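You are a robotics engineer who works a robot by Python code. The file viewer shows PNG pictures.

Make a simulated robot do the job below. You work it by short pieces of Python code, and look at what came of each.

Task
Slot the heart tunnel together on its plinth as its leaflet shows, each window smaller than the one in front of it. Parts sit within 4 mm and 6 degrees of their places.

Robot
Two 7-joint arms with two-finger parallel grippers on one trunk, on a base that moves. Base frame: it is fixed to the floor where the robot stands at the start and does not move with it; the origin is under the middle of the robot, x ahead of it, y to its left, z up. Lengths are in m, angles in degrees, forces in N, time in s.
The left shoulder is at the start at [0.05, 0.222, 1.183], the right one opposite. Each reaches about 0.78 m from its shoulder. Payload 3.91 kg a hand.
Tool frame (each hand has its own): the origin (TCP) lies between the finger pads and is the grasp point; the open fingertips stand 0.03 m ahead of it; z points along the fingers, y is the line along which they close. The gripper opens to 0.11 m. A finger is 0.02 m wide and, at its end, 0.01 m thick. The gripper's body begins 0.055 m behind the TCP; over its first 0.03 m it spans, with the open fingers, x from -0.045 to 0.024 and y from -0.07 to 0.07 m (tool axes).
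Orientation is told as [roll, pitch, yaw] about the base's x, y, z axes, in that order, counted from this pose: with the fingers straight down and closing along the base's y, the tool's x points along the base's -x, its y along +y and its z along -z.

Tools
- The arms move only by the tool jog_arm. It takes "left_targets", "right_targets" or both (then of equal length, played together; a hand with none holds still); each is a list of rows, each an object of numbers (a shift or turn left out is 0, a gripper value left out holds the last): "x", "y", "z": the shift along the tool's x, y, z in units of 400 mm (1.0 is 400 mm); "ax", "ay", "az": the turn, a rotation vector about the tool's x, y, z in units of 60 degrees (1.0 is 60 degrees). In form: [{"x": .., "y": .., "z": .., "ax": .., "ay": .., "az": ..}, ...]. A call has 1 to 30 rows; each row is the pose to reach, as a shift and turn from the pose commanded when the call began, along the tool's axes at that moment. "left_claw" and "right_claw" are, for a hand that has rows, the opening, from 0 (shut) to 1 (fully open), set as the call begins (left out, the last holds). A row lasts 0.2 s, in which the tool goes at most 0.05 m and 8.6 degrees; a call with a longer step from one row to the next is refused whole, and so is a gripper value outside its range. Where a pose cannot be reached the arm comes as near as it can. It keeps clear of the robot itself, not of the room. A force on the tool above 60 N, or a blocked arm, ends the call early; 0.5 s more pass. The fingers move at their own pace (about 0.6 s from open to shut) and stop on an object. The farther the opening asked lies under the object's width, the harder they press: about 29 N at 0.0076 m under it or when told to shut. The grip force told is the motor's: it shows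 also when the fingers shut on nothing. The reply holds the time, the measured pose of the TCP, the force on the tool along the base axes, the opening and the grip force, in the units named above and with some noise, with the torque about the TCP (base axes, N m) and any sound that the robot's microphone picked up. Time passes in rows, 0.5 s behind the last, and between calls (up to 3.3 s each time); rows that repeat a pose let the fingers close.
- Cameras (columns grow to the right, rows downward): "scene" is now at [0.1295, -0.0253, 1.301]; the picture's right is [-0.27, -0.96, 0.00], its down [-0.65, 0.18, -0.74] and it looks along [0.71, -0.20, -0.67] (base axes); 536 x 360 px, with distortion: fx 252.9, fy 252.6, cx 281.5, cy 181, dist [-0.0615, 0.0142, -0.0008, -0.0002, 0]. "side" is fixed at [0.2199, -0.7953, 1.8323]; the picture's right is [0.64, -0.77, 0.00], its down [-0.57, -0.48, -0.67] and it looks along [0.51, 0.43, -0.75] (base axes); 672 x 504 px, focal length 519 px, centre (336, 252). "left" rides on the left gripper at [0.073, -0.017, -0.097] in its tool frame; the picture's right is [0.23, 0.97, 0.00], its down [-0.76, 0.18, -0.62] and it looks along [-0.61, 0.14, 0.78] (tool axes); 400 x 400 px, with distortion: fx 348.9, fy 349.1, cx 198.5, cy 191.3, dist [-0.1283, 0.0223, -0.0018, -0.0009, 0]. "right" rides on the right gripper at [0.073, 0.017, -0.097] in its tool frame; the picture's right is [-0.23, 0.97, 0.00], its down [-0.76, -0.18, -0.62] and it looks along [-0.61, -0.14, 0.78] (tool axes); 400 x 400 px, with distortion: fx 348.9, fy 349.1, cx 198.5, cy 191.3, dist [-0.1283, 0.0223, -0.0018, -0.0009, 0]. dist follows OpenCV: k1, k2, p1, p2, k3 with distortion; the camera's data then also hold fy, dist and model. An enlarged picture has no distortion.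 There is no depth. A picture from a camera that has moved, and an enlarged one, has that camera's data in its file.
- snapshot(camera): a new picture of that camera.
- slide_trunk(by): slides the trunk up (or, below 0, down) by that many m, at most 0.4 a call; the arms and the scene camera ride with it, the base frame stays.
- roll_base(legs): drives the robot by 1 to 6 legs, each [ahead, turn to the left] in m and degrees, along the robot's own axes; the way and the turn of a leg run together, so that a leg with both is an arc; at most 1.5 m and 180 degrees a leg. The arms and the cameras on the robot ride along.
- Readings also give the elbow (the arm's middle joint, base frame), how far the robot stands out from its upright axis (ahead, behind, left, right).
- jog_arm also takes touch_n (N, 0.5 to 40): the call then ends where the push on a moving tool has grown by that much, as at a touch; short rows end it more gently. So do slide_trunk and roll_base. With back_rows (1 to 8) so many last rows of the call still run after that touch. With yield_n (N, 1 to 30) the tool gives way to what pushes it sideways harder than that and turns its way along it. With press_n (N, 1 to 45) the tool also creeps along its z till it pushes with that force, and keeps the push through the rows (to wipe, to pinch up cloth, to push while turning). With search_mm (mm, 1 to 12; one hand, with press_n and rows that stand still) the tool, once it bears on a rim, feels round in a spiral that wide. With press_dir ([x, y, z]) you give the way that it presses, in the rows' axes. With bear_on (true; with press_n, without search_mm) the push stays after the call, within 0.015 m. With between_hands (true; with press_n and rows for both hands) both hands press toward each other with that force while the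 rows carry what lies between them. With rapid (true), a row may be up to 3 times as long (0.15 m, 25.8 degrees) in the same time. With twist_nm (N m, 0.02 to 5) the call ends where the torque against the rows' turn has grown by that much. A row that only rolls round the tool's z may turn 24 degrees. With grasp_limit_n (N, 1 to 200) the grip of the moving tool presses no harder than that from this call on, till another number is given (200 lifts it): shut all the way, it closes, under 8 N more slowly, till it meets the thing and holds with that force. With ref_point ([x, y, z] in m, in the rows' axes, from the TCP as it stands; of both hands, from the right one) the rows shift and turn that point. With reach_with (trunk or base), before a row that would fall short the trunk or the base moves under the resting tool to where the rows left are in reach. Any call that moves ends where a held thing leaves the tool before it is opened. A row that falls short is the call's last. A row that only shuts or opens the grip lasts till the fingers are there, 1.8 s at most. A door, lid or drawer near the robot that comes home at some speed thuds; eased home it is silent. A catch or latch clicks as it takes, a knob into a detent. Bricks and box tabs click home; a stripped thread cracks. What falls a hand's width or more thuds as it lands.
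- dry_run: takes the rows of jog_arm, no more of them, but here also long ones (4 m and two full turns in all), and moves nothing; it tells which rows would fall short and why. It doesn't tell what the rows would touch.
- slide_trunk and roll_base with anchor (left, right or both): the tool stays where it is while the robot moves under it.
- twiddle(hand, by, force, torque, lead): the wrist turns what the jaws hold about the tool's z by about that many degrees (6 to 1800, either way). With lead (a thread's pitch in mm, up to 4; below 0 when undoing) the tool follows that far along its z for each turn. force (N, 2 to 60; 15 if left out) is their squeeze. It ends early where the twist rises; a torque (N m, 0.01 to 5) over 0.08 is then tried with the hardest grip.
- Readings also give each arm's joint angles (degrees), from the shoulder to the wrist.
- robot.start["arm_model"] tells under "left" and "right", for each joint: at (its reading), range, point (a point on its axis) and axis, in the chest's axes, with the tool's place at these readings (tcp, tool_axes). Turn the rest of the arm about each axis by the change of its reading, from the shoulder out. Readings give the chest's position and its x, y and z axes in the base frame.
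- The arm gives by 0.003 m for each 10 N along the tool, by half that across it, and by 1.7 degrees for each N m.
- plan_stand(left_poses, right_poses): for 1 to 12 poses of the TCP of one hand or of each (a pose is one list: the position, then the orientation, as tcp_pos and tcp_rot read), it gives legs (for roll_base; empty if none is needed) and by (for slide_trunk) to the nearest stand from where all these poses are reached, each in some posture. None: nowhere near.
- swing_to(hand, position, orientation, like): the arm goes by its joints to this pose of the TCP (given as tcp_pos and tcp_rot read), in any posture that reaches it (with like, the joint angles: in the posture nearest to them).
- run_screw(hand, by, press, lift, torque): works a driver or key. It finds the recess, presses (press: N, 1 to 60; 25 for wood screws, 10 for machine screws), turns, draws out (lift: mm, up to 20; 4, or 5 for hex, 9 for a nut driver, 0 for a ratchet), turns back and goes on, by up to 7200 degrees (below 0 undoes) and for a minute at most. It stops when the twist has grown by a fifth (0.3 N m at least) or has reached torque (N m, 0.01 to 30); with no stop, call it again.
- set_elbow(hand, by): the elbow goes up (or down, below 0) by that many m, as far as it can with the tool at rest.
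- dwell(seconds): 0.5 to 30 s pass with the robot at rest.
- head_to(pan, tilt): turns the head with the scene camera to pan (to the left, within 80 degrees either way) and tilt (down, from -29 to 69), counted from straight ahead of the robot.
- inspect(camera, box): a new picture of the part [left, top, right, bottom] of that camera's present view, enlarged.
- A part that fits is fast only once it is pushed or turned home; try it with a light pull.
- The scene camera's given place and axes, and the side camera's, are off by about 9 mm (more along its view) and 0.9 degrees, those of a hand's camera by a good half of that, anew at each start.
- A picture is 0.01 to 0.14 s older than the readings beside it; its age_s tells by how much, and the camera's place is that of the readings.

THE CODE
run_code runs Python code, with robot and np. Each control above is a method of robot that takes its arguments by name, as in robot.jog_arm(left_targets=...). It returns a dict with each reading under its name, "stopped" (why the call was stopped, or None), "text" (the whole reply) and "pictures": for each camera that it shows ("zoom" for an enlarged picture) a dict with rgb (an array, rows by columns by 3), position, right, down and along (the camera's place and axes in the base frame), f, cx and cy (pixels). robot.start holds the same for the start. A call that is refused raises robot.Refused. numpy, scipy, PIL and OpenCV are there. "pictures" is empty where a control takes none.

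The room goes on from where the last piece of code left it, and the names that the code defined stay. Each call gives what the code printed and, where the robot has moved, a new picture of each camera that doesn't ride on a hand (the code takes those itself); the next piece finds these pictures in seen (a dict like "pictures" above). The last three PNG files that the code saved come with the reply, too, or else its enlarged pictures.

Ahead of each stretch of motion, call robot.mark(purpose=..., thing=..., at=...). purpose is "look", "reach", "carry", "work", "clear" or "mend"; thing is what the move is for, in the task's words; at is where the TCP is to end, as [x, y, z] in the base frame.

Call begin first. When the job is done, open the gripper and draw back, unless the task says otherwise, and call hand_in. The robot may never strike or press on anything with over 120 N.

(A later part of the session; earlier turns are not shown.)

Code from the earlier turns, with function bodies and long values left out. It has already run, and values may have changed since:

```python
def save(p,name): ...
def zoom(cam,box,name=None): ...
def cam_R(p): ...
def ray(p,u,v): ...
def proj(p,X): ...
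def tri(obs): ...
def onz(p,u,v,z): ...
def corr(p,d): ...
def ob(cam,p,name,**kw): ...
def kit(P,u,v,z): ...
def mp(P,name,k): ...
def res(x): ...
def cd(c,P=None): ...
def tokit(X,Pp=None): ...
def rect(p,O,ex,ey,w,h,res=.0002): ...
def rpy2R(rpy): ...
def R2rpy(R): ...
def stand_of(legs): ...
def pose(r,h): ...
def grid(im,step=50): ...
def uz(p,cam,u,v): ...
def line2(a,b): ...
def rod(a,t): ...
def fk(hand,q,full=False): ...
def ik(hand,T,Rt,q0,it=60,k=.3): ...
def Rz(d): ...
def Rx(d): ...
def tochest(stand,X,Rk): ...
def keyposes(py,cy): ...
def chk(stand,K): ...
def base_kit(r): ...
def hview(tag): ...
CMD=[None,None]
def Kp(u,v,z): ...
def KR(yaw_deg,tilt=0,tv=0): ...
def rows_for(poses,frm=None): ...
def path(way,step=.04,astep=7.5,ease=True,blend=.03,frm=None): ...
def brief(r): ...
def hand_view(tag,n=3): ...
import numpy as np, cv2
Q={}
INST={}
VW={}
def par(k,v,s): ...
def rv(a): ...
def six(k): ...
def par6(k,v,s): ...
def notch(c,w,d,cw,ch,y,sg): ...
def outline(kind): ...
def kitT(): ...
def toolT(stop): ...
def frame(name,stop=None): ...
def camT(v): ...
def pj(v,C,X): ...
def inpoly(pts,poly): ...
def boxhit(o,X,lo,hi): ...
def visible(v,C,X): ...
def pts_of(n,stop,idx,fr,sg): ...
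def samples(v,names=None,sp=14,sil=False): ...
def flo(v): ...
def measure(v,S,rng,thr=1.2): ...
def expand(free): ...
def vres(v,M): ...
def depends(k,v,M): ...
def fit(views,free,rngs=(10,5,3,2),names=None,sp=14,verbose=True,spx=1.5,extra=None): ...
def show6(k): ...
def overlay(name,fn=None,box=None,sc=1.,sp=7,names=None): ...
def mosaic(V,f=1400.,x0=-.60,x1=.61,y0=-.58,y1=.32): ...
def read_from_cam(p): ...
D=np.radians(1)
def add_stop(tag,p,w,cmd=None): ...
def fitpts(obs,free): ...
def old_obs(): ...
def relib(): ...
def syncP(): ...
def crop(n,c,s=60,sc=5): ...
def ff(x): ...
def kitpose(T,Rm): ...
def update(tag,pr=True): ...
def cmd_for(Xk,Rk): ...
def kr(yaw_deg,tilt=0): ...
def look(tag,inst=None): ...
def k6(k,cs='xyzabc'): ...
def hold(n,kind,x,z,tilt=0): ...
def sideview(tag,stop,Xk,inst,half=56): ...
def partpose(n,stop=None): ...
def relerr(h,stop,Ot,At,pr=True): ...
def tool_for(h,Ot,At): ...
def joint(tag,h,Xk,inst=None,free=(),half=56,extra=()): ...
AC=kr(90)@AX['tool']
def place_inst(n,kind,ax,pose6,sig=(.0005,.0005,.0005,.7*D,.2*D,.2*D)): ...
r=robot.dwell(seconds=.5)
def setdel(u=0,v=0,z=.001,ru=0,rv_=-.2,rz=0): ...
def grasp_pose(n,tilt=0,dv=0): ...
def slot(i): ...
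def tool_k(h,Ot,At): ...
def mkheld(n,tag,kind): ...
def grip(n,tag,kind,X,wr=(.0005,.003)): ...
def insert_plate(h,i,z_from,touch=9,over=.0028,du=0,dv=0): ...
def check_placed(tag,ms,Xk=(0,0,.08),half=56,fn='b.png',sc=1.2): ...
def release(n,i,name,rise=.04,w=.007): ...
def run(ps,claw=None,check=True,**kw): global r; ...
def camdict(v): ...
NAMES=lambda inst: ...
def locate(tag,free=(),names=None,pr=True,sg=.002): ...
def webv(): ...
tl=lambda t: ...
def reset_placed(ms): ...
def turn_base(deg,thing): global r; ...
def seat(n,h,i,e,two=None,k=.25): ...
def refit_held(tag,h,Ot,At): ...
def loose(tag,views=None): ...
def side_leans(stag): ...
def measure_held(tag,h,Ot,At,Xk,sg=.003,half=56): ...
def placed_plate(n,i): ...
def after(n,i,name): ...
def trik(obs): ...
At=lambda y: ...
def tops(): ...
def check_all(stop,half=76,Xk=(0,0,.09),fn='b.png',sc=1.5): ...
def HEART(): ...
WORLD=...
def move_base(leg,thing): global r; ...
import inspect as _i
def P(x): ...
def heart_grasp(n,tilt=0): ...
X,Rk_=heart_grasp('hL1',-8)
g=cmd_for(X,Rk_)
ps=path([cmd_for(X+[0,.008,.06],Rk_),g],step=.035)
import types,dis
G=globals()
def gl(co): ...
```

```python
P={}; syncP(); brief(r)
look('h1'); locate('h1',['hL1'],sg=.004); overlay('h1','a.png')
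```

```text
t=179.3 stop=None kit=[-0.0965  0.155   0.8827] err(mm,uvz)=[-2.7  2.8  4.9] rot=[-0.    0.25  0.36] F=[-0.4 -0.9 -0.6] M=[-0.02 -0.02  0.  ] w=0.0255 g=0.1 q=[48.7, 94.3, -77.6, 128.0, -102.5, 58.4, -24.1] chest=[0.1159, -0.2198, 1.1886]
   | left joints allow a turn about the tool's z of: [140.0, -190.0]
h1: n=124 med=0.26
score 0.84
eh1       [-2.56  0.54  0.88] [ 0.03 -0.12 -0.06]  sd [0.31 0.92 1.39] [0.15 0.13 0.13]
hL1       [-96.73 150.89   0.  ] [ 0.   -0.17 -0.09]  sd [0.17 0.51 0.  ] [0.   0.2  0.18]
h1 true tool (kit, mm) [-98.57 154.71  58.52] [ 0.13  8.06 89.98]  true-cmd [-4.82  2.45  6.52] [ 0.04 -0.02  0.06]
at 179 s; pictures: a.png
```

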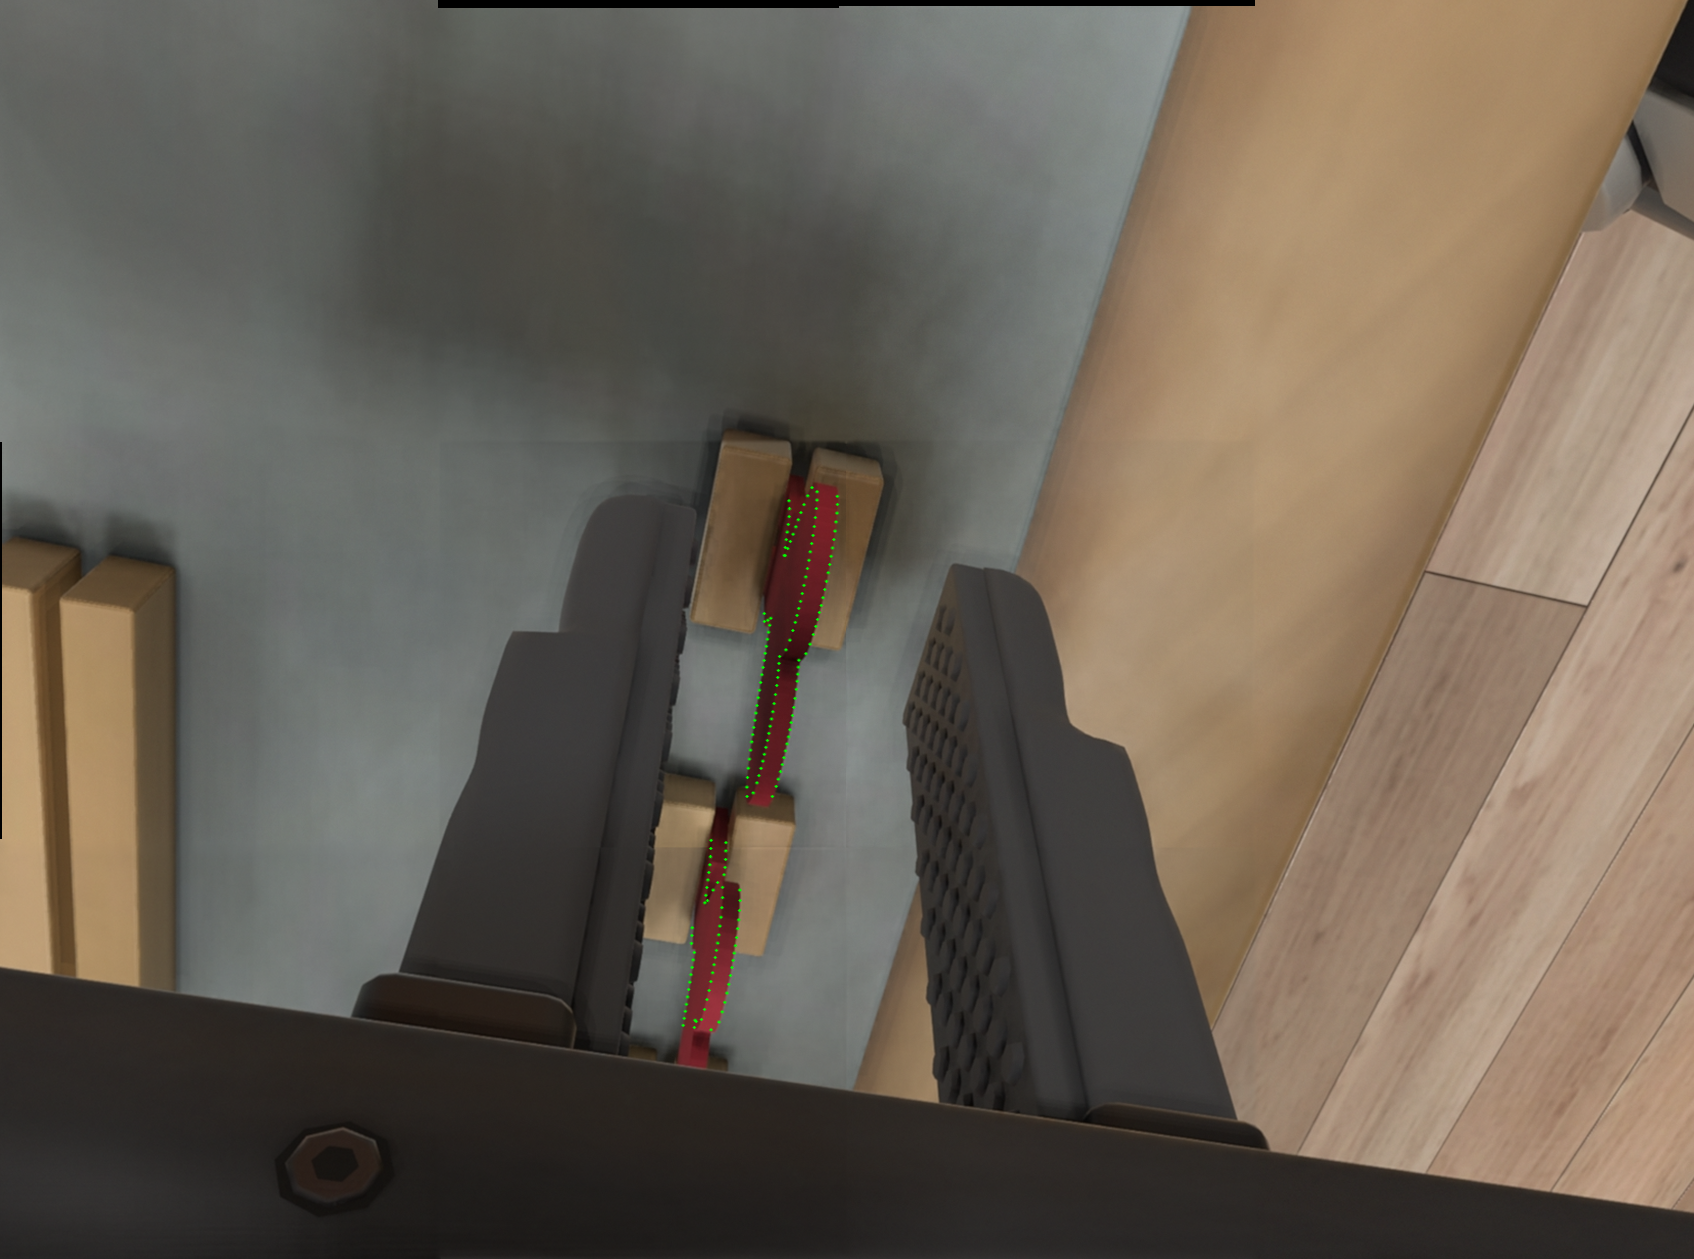

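```python
overlay('h1','a.png',box=[640,400,940,1080],sc=2)
sideview('h1s','h1',(-.096,.16,.035),WORLD,28); overlay('h1s','b.png',sc=1.5)
print(INST['rhL1'], six('rhL1'))
```

```text
{'kind': 'rackH', 'ax': 'cross'} [-0.0963  0.151   0.      0.      0.      0.    ]
at 179 s; pictures: a.png, b.png
```

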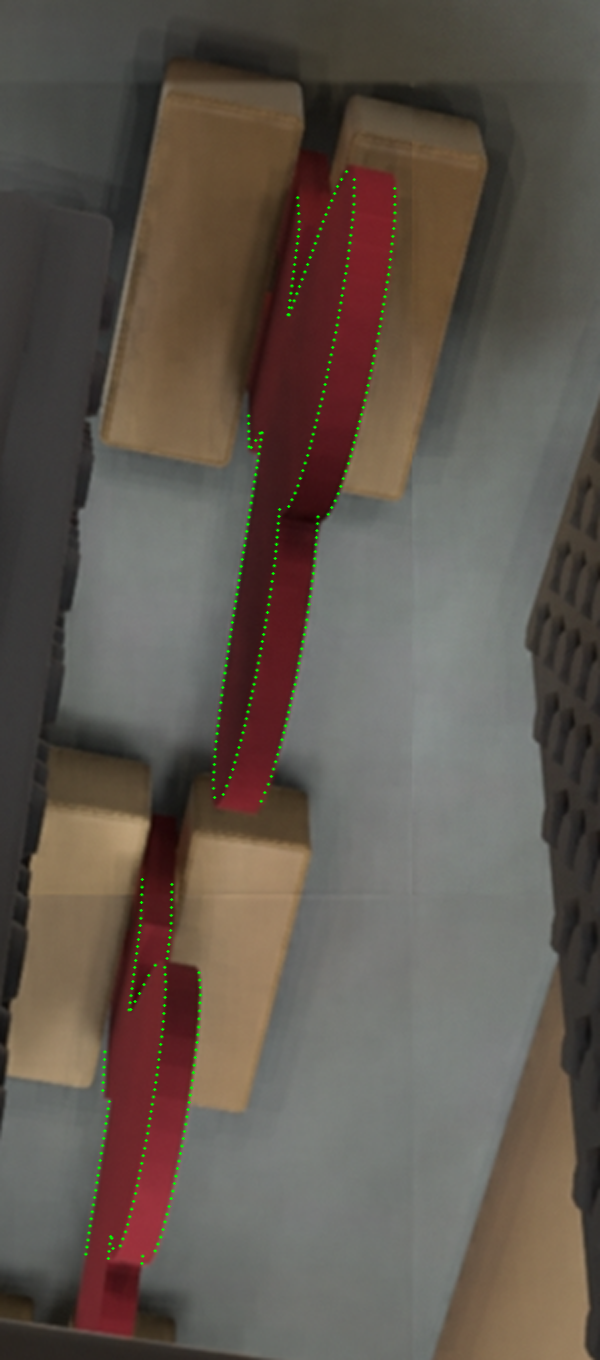

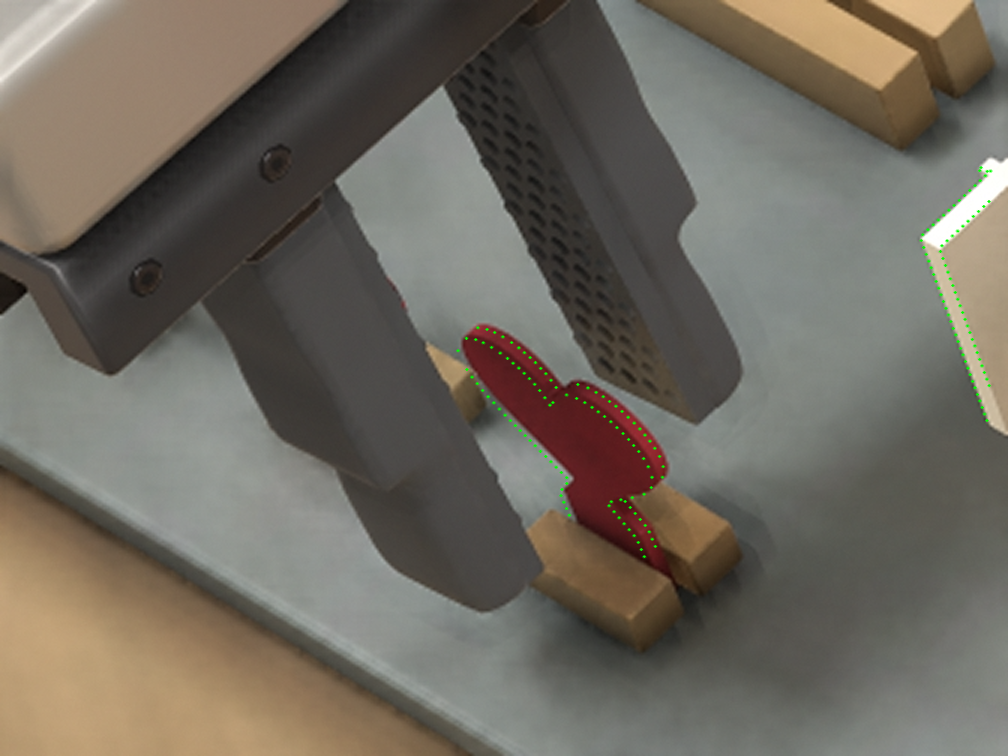

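```python
X=np.array([Q['hL1.x']+Q['hL1.b']*.036,.1547,.0585])
h=grip('hL1','h1','heart',X)
def notch(side,k):
    m='U1@p' if side>0 else 'U2@p'
    return np.array([Q[m+'.x']+k*3*Q['p'],Q[m+'.y']-Q[m+'.a']*.032,0.])
N=notch(1,1); print('notch',N, six('U1@p'), six('U2@p'))
Rk=kitT()[1]
up=(CMD[0]+[0,0,.03],CMD[1].copy()); up2=(CMD[0]+Rk@[.01,-.005,.165],CMD[1].copy())
setdel(-.002,.001,.002,.05,-.1,.05)
g=tool_for(h,N+[0,0,.148],AC); pre=(g[0]+Rk@[-.02,.02,.016],g[1])
ps=path([up,up2,pre,g],step=.04)
print(len(ps))
robot.mark(purpose='carry',thing='small red heart 1',at=[float(a) for a in g[0]-[0,0,.022]])
run(ps)
e,a=measure_held('h1a',h,N+[0,0,.146],AC,N+[0,0,.14],half=40)
overlay('h1a','a.png'); overlay('h1as','b.png',sc=1.5)
```

```text
t=180.0 stop=None kit=[-0.0929  0.155   0.8812] err(mm,uvz)=[-0.7  2.8  3.4] rot=[-0.1   0.05  0.19] F=[-0.   0.5  0.2] M=[ 0.03 -0.    0.02] w=0.0008 g=29.0 q=[48.6, 94.1, -77.6, 127.5, -102.4, 58.3, -24.4] chest=[0.1159, -0.2198, 1.1886]
   | left joints allow a turn about the tool's z of: [140.0, -190.0]
held at [-4.4 -0.1 58.5] -8.06
notch [0.0545 0.051  0.    ] [-0.0001  0.051   0.1056 -0.0006  0.0003 -0.0002] [-0.0001 -0.052   0.1057 -0.0053 -0.0001  0.0002]
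10
t=182.4 stop=None kit=[0.0567 0.0543 1.0321] err(mm,uvz)=[0.  0.5 1.7] rot=[0.01 0.13 0.34] F=[-0.1  0.  -0.2] M=[-0.01  0.03  0.  ] w=0.0008 g=28.7 q=[70.3, 63.0, -58.2, 94.3, -93.5, 97.8, -31.2] chest=[0.1145, -0.2191, 1.1906]
   | left joints allow a turn about the tool's z of: [140.0, -200.0]
Traceback (most recent call last):
  File "code105", line 15, in <module>
    e,a=measure_held('h1a',h,N+[0,0,.146],AC,N+[0,0,.14],half=40)
        ~~~~~~~~~~~~^^^^^^^^^^^^^^^^^^^^^^^^^^^^^^^^^^^^^^^^^^^^^
  File "code78", line 13, in measure_held
    look(tag,WORLD+[h]); sideview(tag+'s',tag,Xk,WORLD+[h],half); side_leans(tag+'s'); locate(tag,[h],sg=sg,pr=False); return refit_held(tag,h,Ot,At)
                                                                  ~~~~~~~~~~^^^^^^^^^
  File "code78", line 10, in side_leans
    if m.endswith('@p') and INST[m]['kind']=='plate' and sum(len(s['idx']) for s in samples(VW[stag],[m],10))>8:
                                                                                    ~~~~~~~^^^^^^^^^^^^^^^^^
TypeError: notch() takes 2 positional arguments but 7 were given
at 182 s; pictures: scene, side, 1459_zoom.png, 1460_zoom.png, 1461_zoom.png
```

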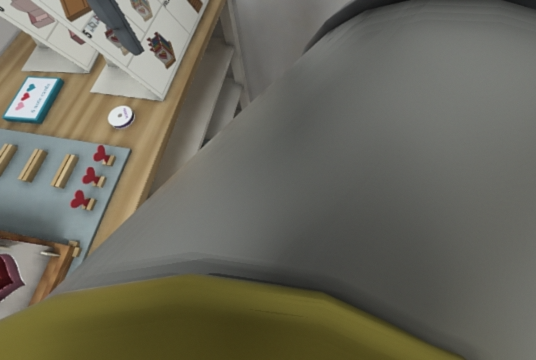

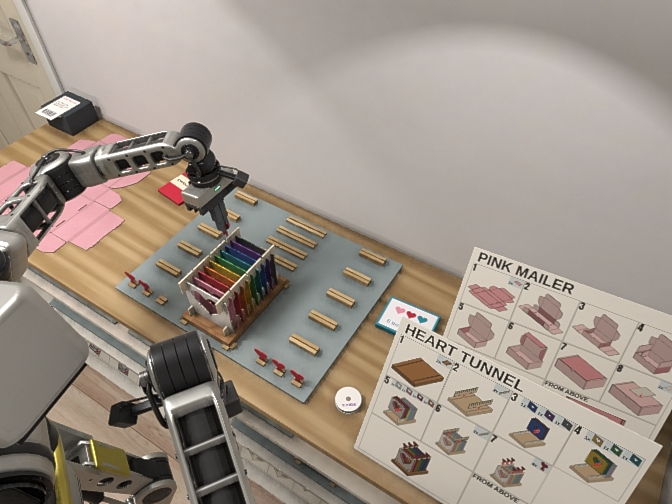

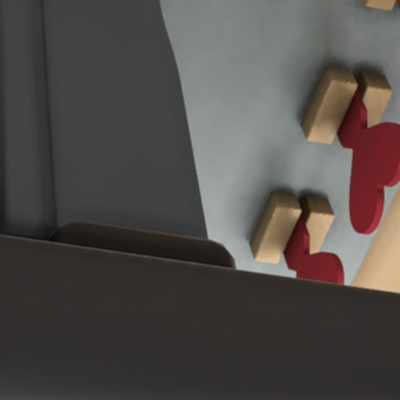

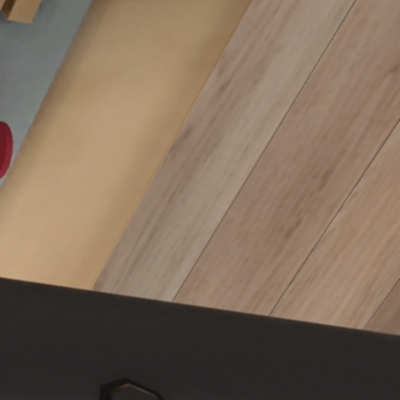

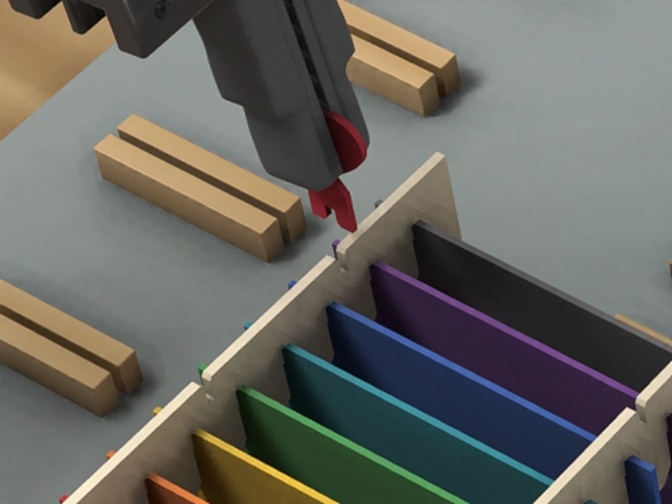

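```python
seat=notch
import linecache,gc
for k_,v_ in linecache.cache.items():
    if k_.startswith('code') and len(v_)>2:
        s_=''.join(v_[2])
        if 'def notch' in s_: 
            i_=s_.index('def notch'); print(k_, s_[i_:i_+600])
us=[]
for k_,f_ in list(globals().items()):
    if isinstance(f_,types.FunctionType) and 'notch' in gl(f_.__code__): us.append(f_); print(k_,f_.__code__.co_filename)
print([o.__code__.co_filename for o in gc.get_objects() if isinstance(o,types.FunctionType) and o.__name__=='notch'])
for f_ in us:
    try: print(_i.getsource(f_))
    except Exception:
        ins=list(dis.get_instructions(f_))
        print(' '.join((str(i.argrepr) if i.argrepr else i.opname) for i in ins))
```

```text
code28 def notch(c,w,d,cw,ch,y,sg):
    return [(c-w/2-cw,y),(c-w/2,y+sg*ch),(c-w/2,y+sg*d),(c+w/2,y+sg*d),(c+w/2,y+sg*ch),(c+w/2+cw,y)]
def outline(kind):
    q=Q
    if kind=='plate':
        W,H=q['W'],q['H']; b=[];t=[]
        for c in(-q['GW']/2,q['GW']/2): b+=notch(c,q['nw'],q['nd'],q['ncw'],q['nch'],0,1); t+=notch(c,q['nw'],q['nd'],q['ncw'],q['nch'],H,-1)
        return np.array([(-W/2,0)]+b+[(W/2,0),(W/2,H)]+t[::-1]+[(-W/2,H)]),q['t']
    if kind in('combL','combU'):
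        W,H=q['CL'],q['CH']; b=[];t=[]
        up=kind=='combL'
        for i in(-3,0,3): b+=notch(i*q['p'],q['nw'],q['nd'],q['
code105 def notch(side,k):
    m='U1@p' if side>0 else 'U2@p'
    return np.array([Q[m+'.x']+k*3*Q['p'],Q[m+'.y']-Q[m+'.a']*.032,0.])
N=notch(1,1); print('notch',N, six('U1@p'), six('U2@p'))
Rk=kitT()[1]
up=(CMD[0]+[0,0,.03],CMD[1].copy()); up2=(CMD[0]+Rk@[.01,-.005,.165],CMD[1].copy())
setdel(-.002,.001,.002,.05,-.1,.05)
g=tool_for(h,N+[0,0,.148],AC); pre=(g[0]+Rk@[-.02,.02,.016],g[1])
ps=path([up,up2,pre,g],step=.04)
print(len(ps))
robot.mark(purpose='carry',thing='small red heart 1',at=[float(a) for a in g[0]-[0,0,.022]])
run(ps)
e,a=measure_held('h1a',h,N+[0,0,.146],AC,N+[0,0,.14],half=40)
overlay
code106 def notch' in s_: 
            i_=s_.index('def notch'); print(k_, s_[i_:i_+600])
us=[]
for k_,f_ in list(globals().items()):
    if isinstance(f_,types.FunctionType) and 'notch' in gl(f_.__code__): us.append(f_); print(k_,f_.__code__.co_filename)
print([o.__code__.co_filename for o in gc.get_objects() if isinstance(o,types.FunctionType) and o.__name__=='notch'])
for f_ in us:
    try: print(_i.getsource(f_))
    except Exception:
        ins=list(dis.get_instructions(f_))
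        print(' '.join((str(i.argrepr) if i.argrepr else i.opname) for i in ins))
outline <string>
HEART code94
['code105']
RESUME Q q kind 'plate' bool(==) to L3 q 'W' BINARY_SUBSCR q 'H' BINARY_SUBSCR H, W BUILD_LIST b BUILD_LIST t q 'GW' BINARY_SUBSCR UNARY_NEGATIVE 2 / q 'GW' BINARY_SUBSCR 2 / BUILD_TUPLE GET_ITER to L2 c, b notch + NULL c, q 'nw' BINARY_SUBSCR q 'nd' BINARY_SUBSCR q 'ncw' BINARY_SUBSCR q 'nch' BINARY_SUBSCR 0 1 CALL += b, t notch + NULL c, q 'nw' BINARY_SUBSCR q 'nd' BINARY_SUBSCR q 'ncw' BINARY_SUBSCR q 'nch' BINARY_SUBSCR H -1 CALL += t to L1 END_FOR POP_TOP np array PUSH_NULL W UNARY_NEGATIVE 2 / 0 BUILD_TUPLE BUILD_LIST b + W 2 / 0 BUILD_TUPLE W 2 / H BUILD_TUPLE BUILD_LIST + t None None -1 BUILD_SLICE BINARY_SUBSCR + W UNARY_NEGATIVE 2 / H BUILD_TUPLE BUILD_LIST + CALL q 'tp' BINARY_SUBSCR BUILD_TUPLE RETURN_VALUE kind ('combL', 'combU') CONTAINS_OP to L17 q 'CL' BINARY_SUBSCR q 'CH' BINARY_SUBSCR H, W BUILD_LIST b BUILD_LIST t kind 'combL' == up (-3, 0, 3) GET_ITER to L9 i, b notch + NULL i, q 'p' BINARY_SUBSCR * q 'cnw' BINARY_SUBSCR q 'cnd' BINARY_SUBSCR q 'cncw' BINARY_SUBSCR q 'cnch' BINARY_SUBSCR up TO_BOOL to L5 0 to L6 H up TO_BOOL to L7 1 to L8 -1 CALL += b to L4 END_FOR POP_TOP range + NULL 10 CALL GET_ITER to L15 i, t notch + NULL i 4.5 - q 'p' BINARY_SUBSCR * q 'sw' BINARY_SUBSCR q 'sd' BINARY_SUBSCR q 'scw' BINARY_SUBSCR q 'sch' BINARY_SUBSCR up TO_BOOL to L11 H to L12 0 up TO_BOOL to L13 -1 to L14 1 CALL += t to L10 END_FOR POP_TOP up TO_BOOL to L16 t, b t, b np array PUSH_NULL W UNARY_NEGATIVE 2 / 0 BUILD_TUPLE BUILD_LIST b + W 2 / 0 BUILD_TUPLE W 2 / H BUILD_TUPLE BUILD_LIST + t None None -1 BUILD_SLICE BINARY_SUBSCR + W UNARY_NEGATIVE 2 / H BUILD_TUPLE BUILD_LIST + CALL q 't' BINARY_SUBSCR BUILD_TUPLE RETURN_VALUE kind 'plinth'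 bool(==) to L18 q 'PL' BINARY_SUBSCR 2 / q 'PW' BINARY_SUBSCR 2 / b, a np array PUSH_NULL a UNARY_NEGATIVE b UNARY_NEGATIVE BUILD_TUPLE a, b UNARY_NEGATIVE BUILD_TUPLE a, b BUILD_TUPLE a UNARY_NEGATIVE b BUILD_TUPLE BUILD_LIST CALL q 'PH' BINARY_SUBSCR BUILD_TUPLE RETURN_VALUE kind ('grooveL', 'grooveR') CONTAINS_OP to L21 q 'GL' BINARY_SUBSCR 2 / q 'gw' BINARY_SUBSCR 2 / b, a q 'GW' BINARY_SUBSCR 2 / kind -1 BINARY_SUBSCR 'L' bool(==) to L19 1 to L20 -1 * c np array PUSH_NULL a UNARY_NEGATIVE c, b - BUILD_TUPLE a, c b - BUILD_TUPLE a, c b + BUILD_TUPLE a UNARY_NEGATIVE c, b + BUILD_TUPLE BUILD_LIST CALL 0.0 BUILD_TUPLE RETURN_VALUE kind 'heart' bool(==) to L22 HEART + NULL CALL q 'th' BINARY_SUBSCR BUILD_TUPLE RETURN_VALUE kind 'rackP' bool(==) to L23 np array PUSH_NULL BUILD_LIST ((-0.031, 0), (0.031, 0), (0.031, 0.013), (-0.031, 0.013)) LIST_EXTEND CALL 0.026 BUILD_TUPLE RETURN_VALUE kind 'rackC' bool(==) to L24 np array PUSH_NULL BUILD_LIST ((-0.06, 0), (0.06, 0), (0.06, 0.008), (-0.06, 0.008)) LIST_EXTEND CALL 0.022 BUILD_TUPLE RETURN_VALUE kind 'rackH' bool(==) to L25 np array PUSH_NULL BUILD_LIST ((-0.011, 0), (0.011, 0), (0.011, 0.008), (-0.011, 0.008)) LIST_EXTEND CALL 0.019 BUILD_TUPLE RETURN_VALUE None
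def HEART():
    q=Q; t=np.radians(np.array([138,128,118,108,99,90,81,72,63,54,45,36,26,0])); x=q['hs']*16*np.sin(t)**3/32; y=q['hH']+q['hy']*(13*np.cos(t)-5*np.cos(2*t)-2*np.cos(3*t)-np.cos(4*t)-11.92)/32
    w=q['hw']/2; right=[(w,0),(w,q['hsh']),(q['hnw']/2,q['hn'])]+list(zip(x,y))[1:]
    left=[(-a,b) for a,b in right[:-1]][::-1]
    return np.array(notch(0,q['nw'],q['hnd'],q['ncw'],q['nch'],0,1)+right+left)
at 182 s; pictures: none, as the robot has not moved
```

```python
def notch(c,w,d,cw,ch,y,sg):
    return [(c-w/2-cw,y),(c-w/2,y+sg*ch),(c-w/2,y+sg*d),(c+w/2,y+sg*d),(c+w/2,y+sg*ch),(c+w/2+cw,y)]
def hseat(side,k):
    m='U1@p' if side>0 else 'U2@p'
    return np.array([Q[m+'.x']+k*3*Q['p'],Q[m+'.y']-Q[m+'.a']*.032,0.])
e,a=measure_held('h1a',h,N+[0,0,.146],AC,N+[0,0,.14],half=40)
overlay('h1a','a.png'); overlay('h1as','b.png',sc=1.5)
```

```text
h1a: n=1336 med=0.30; h1as: n=531 med=0.26
hL1@h     [-3.22  0.31 55.72] [-0.11 -0.03 -0.21]  sd [0.21 0.09 0.29] [0.14 0.4  0.19]
h1a true tool (kit, mm) [ 56.6   55.33 207.96] [ 0.08  7.95 89.95]  true-cmd [-0.07  1.51  3.44] [0.16 0.01 0.18]
score 0.89 comb leans [0.46 1.96] web v -0.44
part minus target (u,v,z mm) [ 1.74 -0.19  6.32] rot (u,v,z deg) [0.15 0.22 0.12]
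at 182 s; pictures: a.png, b.png
```

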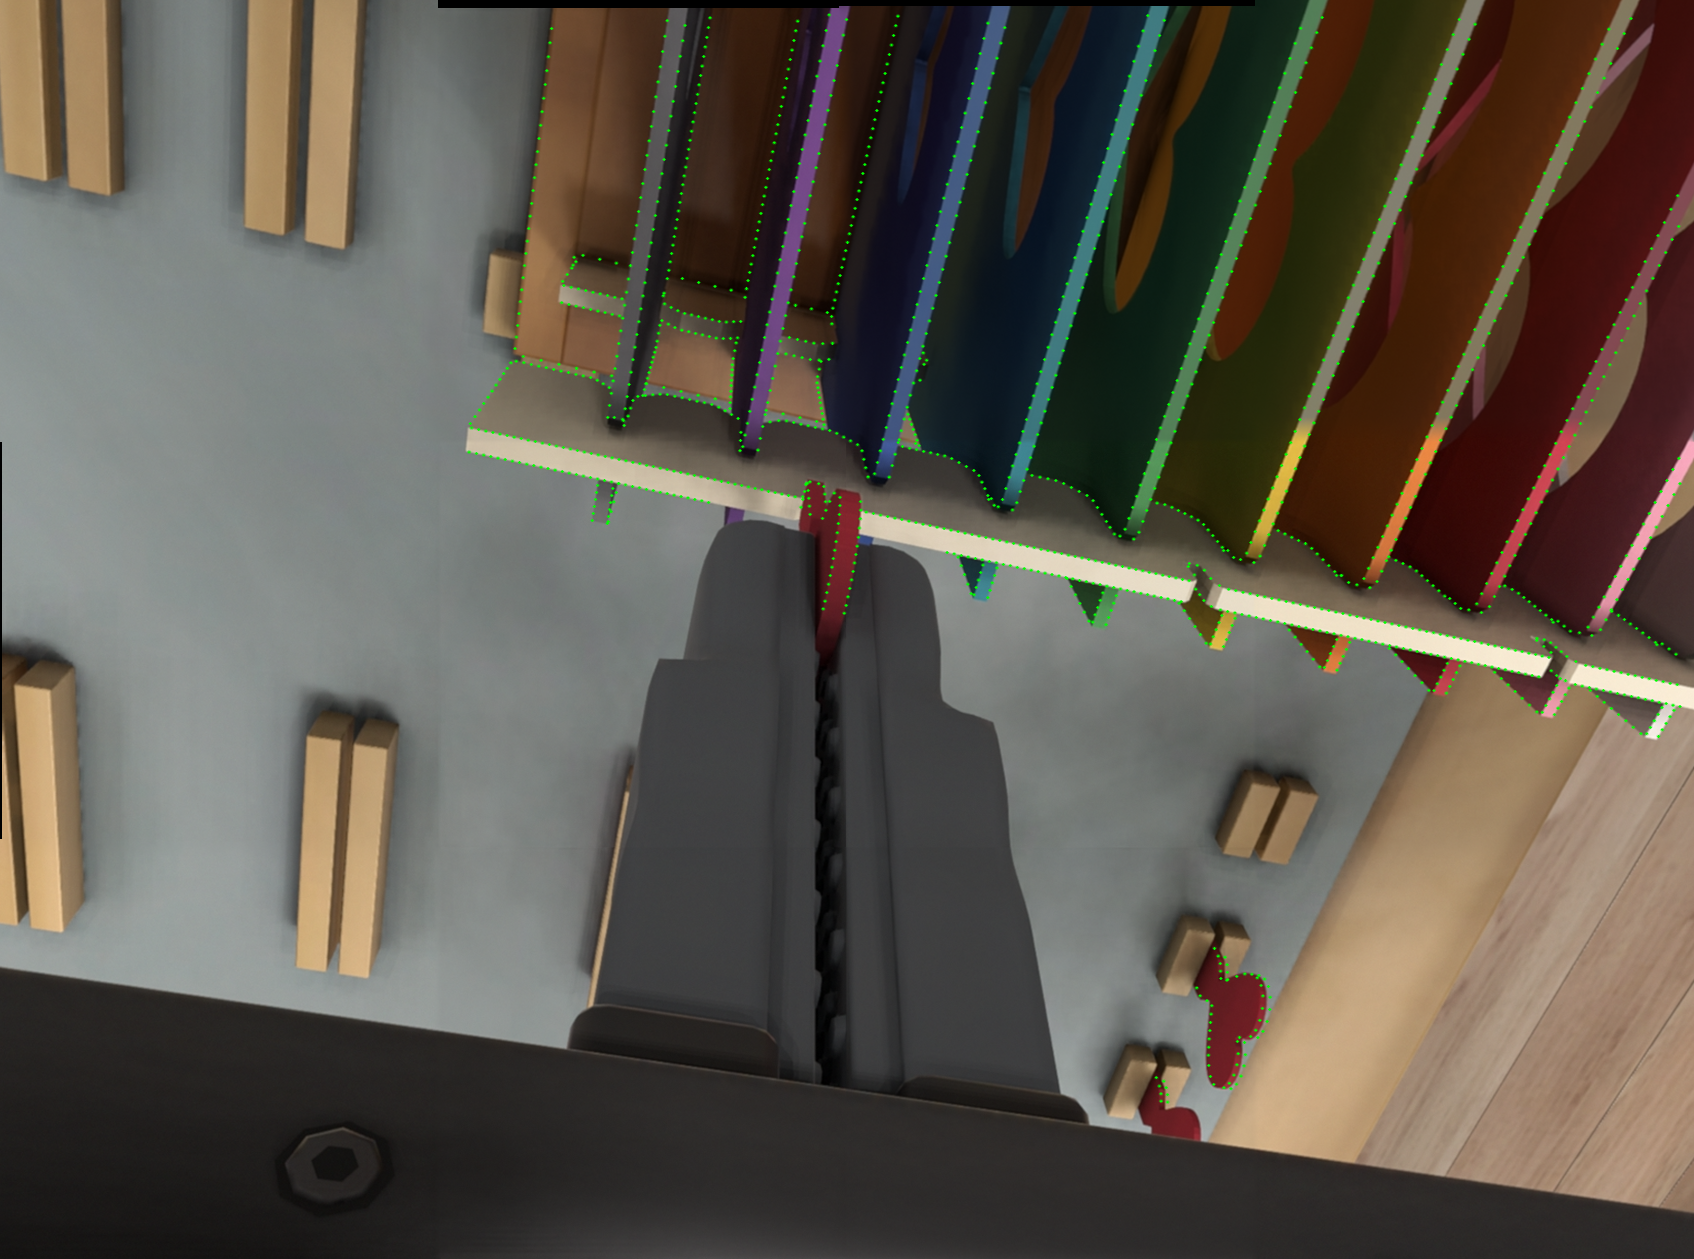

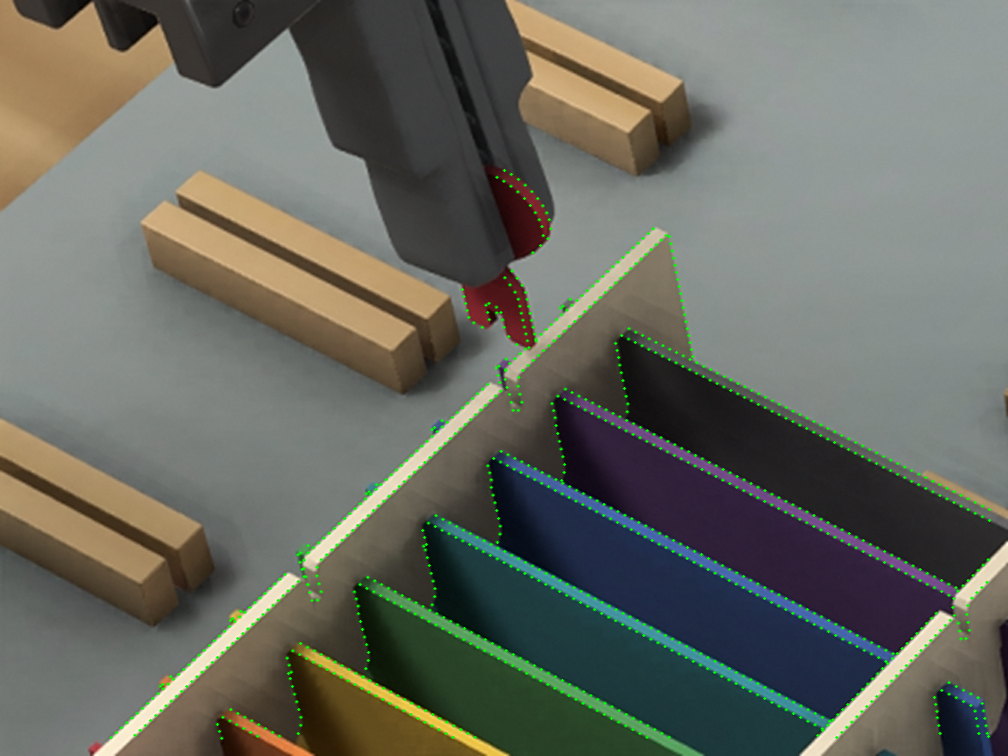

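```python
sideview('h1az','h1a',N+[0,0,.152],WORLD+[h],16); overlay('h1az','b.png',sc=1.5); save(VW['h1az']['img'],'c.png')
overlay('h1a','a.png',box=[740,440,920,680],sc=4)
```

```text
at 182 s; pictures: b.png, c.png, a.png
```

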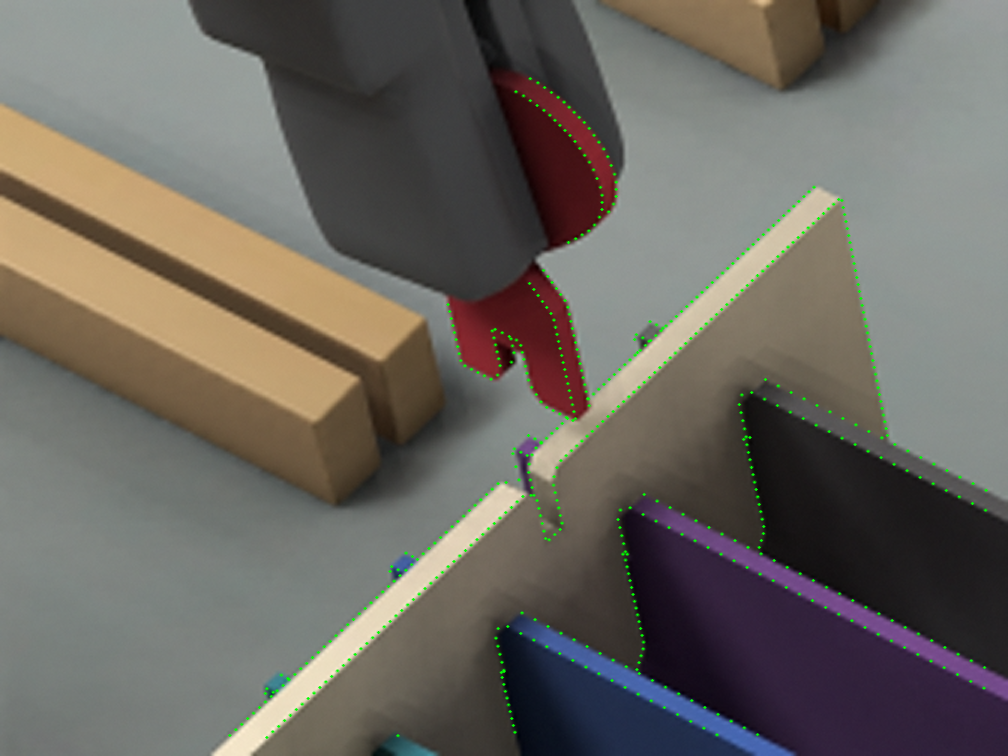

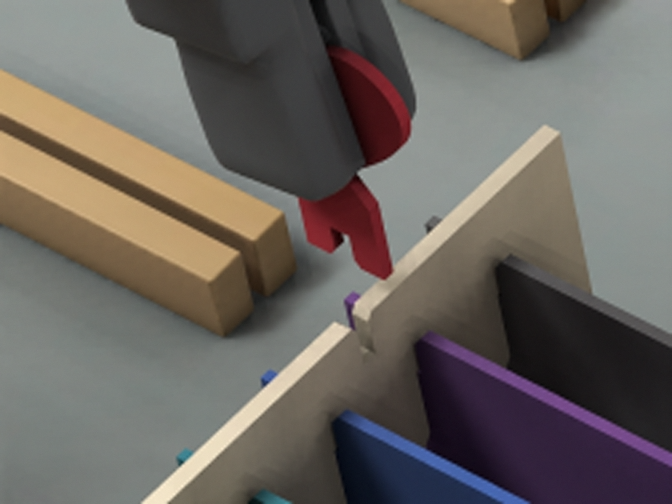

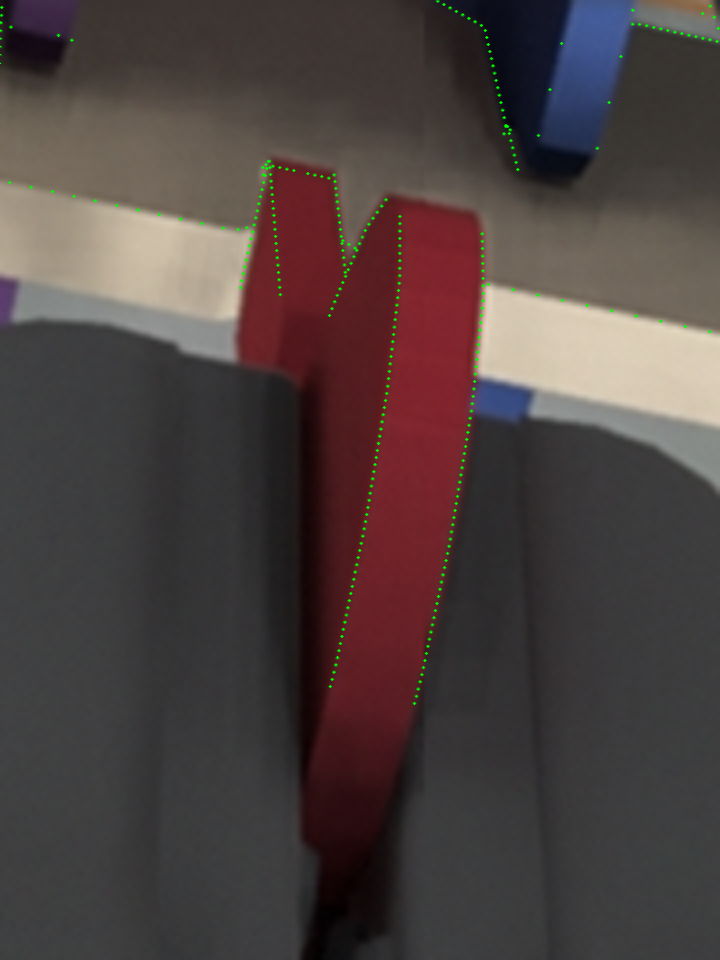

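```python
def hlower(e,z_now,z_to,gain=.75,touch=4):
    "lateral correction on the first part of the way down, then straight down"
    Rk=kitT()[1]; lat=Rk@np.array([-gain*e[0],-gain*e[1],0]); dz=z_to-z_now
    z1=min(0,max(dz,.1445-z_now)); Rr=CMD[1].copy()
    ps=[(CMD[0]+lat+[0,0,z1],Rr)]
    if dz<z1-.0005: ps.append((CMD[0]+lat+[0,0,dz],Rr))
    return run(ps,touch_n=touch)
hlower(e,.146+e[2],.139)
e,a=measure_held('h1b',h,N+[0,0,.139],AC,N+[0,0,.14],half=24,sg=.002)
overlay('h1b','a.png',box=[600,350,1100,700],sc=2); overlay('h1bs','b.png',sc=1.5)
```

```text
t=183.4 stop=None kit=[0.0557 0.0561 1.0179] err(mm,uvz)=[0.3 2.2 0.9] rot=[0.01 0.03 0.35] F=[ 0.5 -0.2  0.3] M=[ 0.01 -0.   -0.02] w=0.0008 g=29.3 q=[68.4, 64.0, -58.6, 95.4, -94.0, 95.6, -31.2] chest=[0.1144, -0.2191, 1.1905]
   | left joints allow a turn about the tool's z of: [140.0, -200.0]
h1b: n=1256 med=0.31; h1bs: n=443 med=0.31
hL1@h     [-3.1   0.27 55.43] [-0.12 -0.05 -0.21]  sd [0.14 0.08 0.21] [0.13 0.27 0.18]
h1b true tool (kit, mm) [ 54.3   57.24 193.77] [-0.14  7.98 89.91]  true-cmd [-1.07  3.28  2.57] [ 0.13 -0.21  0.18]
score 0.89 comb leans [0.47 1.96] web v -0.44
part minus target (u,v,z mm) [-0.31  1.61 -0.55] rot (u,v,z deg) [0.13 0.   0.12]
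at 183 s; pictures: scene, side, a.png, b.png
```

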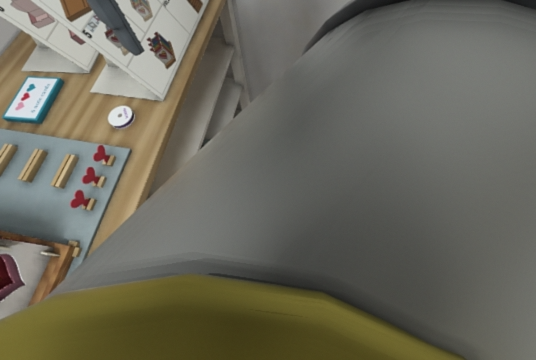

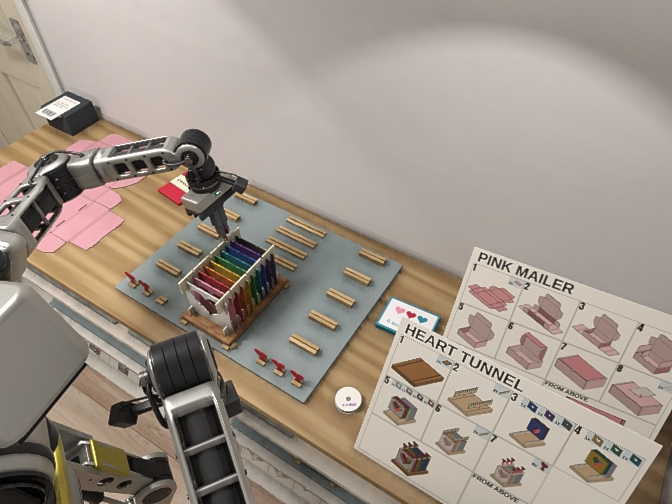

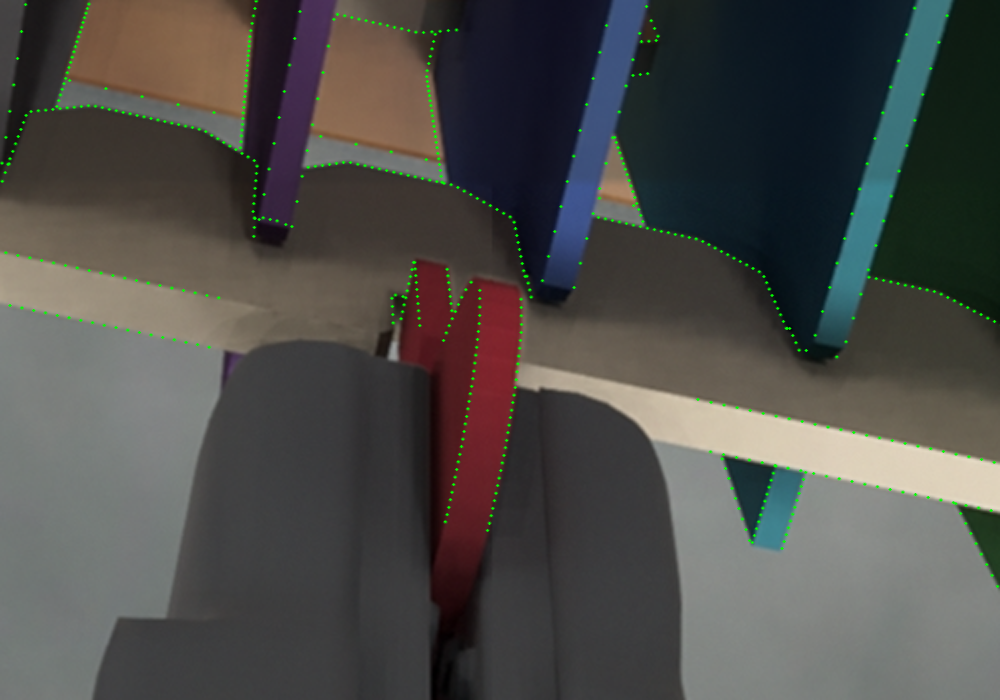

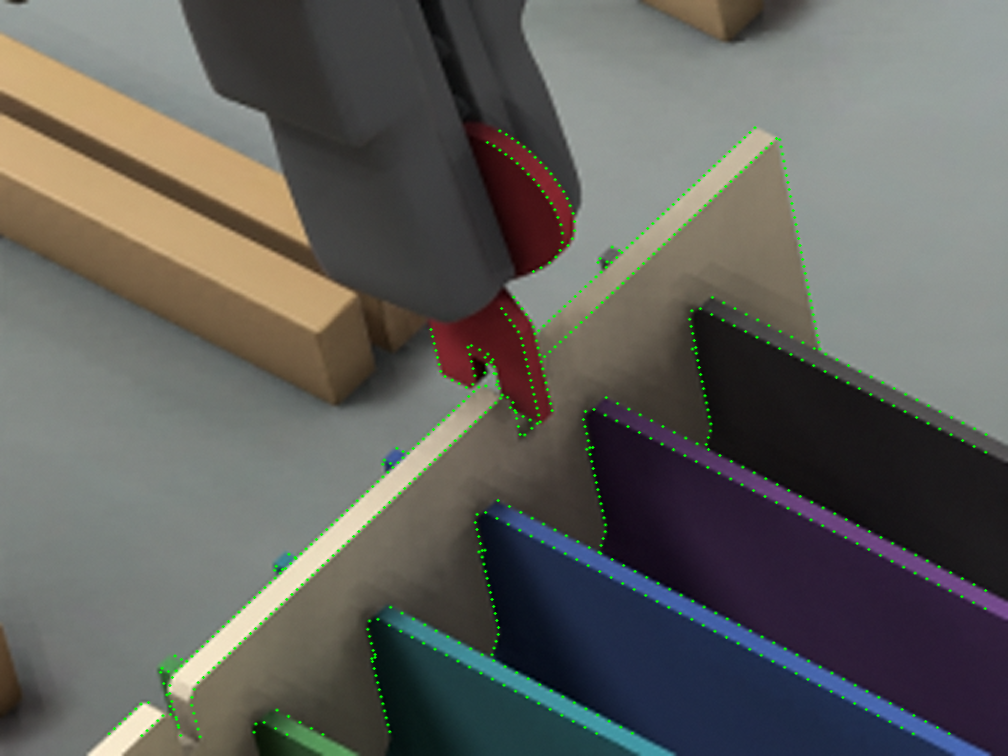

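```python
ZH=.126
def hpush(e,z_now,gain=.75,touch=6,over=.003):
    Rk=kitT()[1]; lat=Rk@np.array([-gain*e[0],-gain*e[1],0]); Rr=CMD[1].copy(); z1=min(0,.136-z_now)
    return run([(CMD[0]+lat+[0,0,z1],Rr),(CMD[0]+lat+[0,0,ZH+.002-z_now],Rr),(CMD[0]+lat+[0,0,ZH-over-z_now],Rr)],touch_n=touch)
hpush(e,.139+e[2])
e,a=measure_held('h1c',h,N+[0,0,ZH],AC,N+[0,0,.14],half=24,sg=.002)
overlay('h1c','a.png',box=[600,350,1100,700],sc=2); overlay('h1cs','b.png',sc=1.5)
```

```text
t=184.6 stop=None kit=[0.0564 0.0547 1.0071] err(mm,uvz)=[0.8 2.  5.5] rot=[-0.19 -0.17  0.38] F=[-0.6  0.6  5. ] M=[-0.01  0.03 -0.02] w=0.0008 g=29.1 q=[67.1, 63.9, -59.0, 95.2, -94.8, 93.8, -31.6] chest=[0.114, -0.2192, 1.1906]
   | left joints allow a turn about the tool's z of: [140.0, -200.0]
h1c: n=1172 med=0.34; h1cs: n=381 med=0.28
hL1@h     [-2.94  0.27 55.13] [-0.15 -0.02 -0.22]  sd [0.15 0.07 0.23] [0.11 0.29 0.19]
h1c true tool (kit, mm) [ 55.62  56.17 182.02] [-0.29  8.06 89.85]  true-cmd [0.02 3.4  6.28] [ 0.05 -0.36  0.14]
score 0.94 comb leans [0.48 1.96] web v -0.44
part minus target (u,v,z mm) [1.15 0.34 1.03] rot (u,v,z deg) [ 0.01 -0.11  0.09]
at 185 s; pictures: scene, side, a.png, b.png
```

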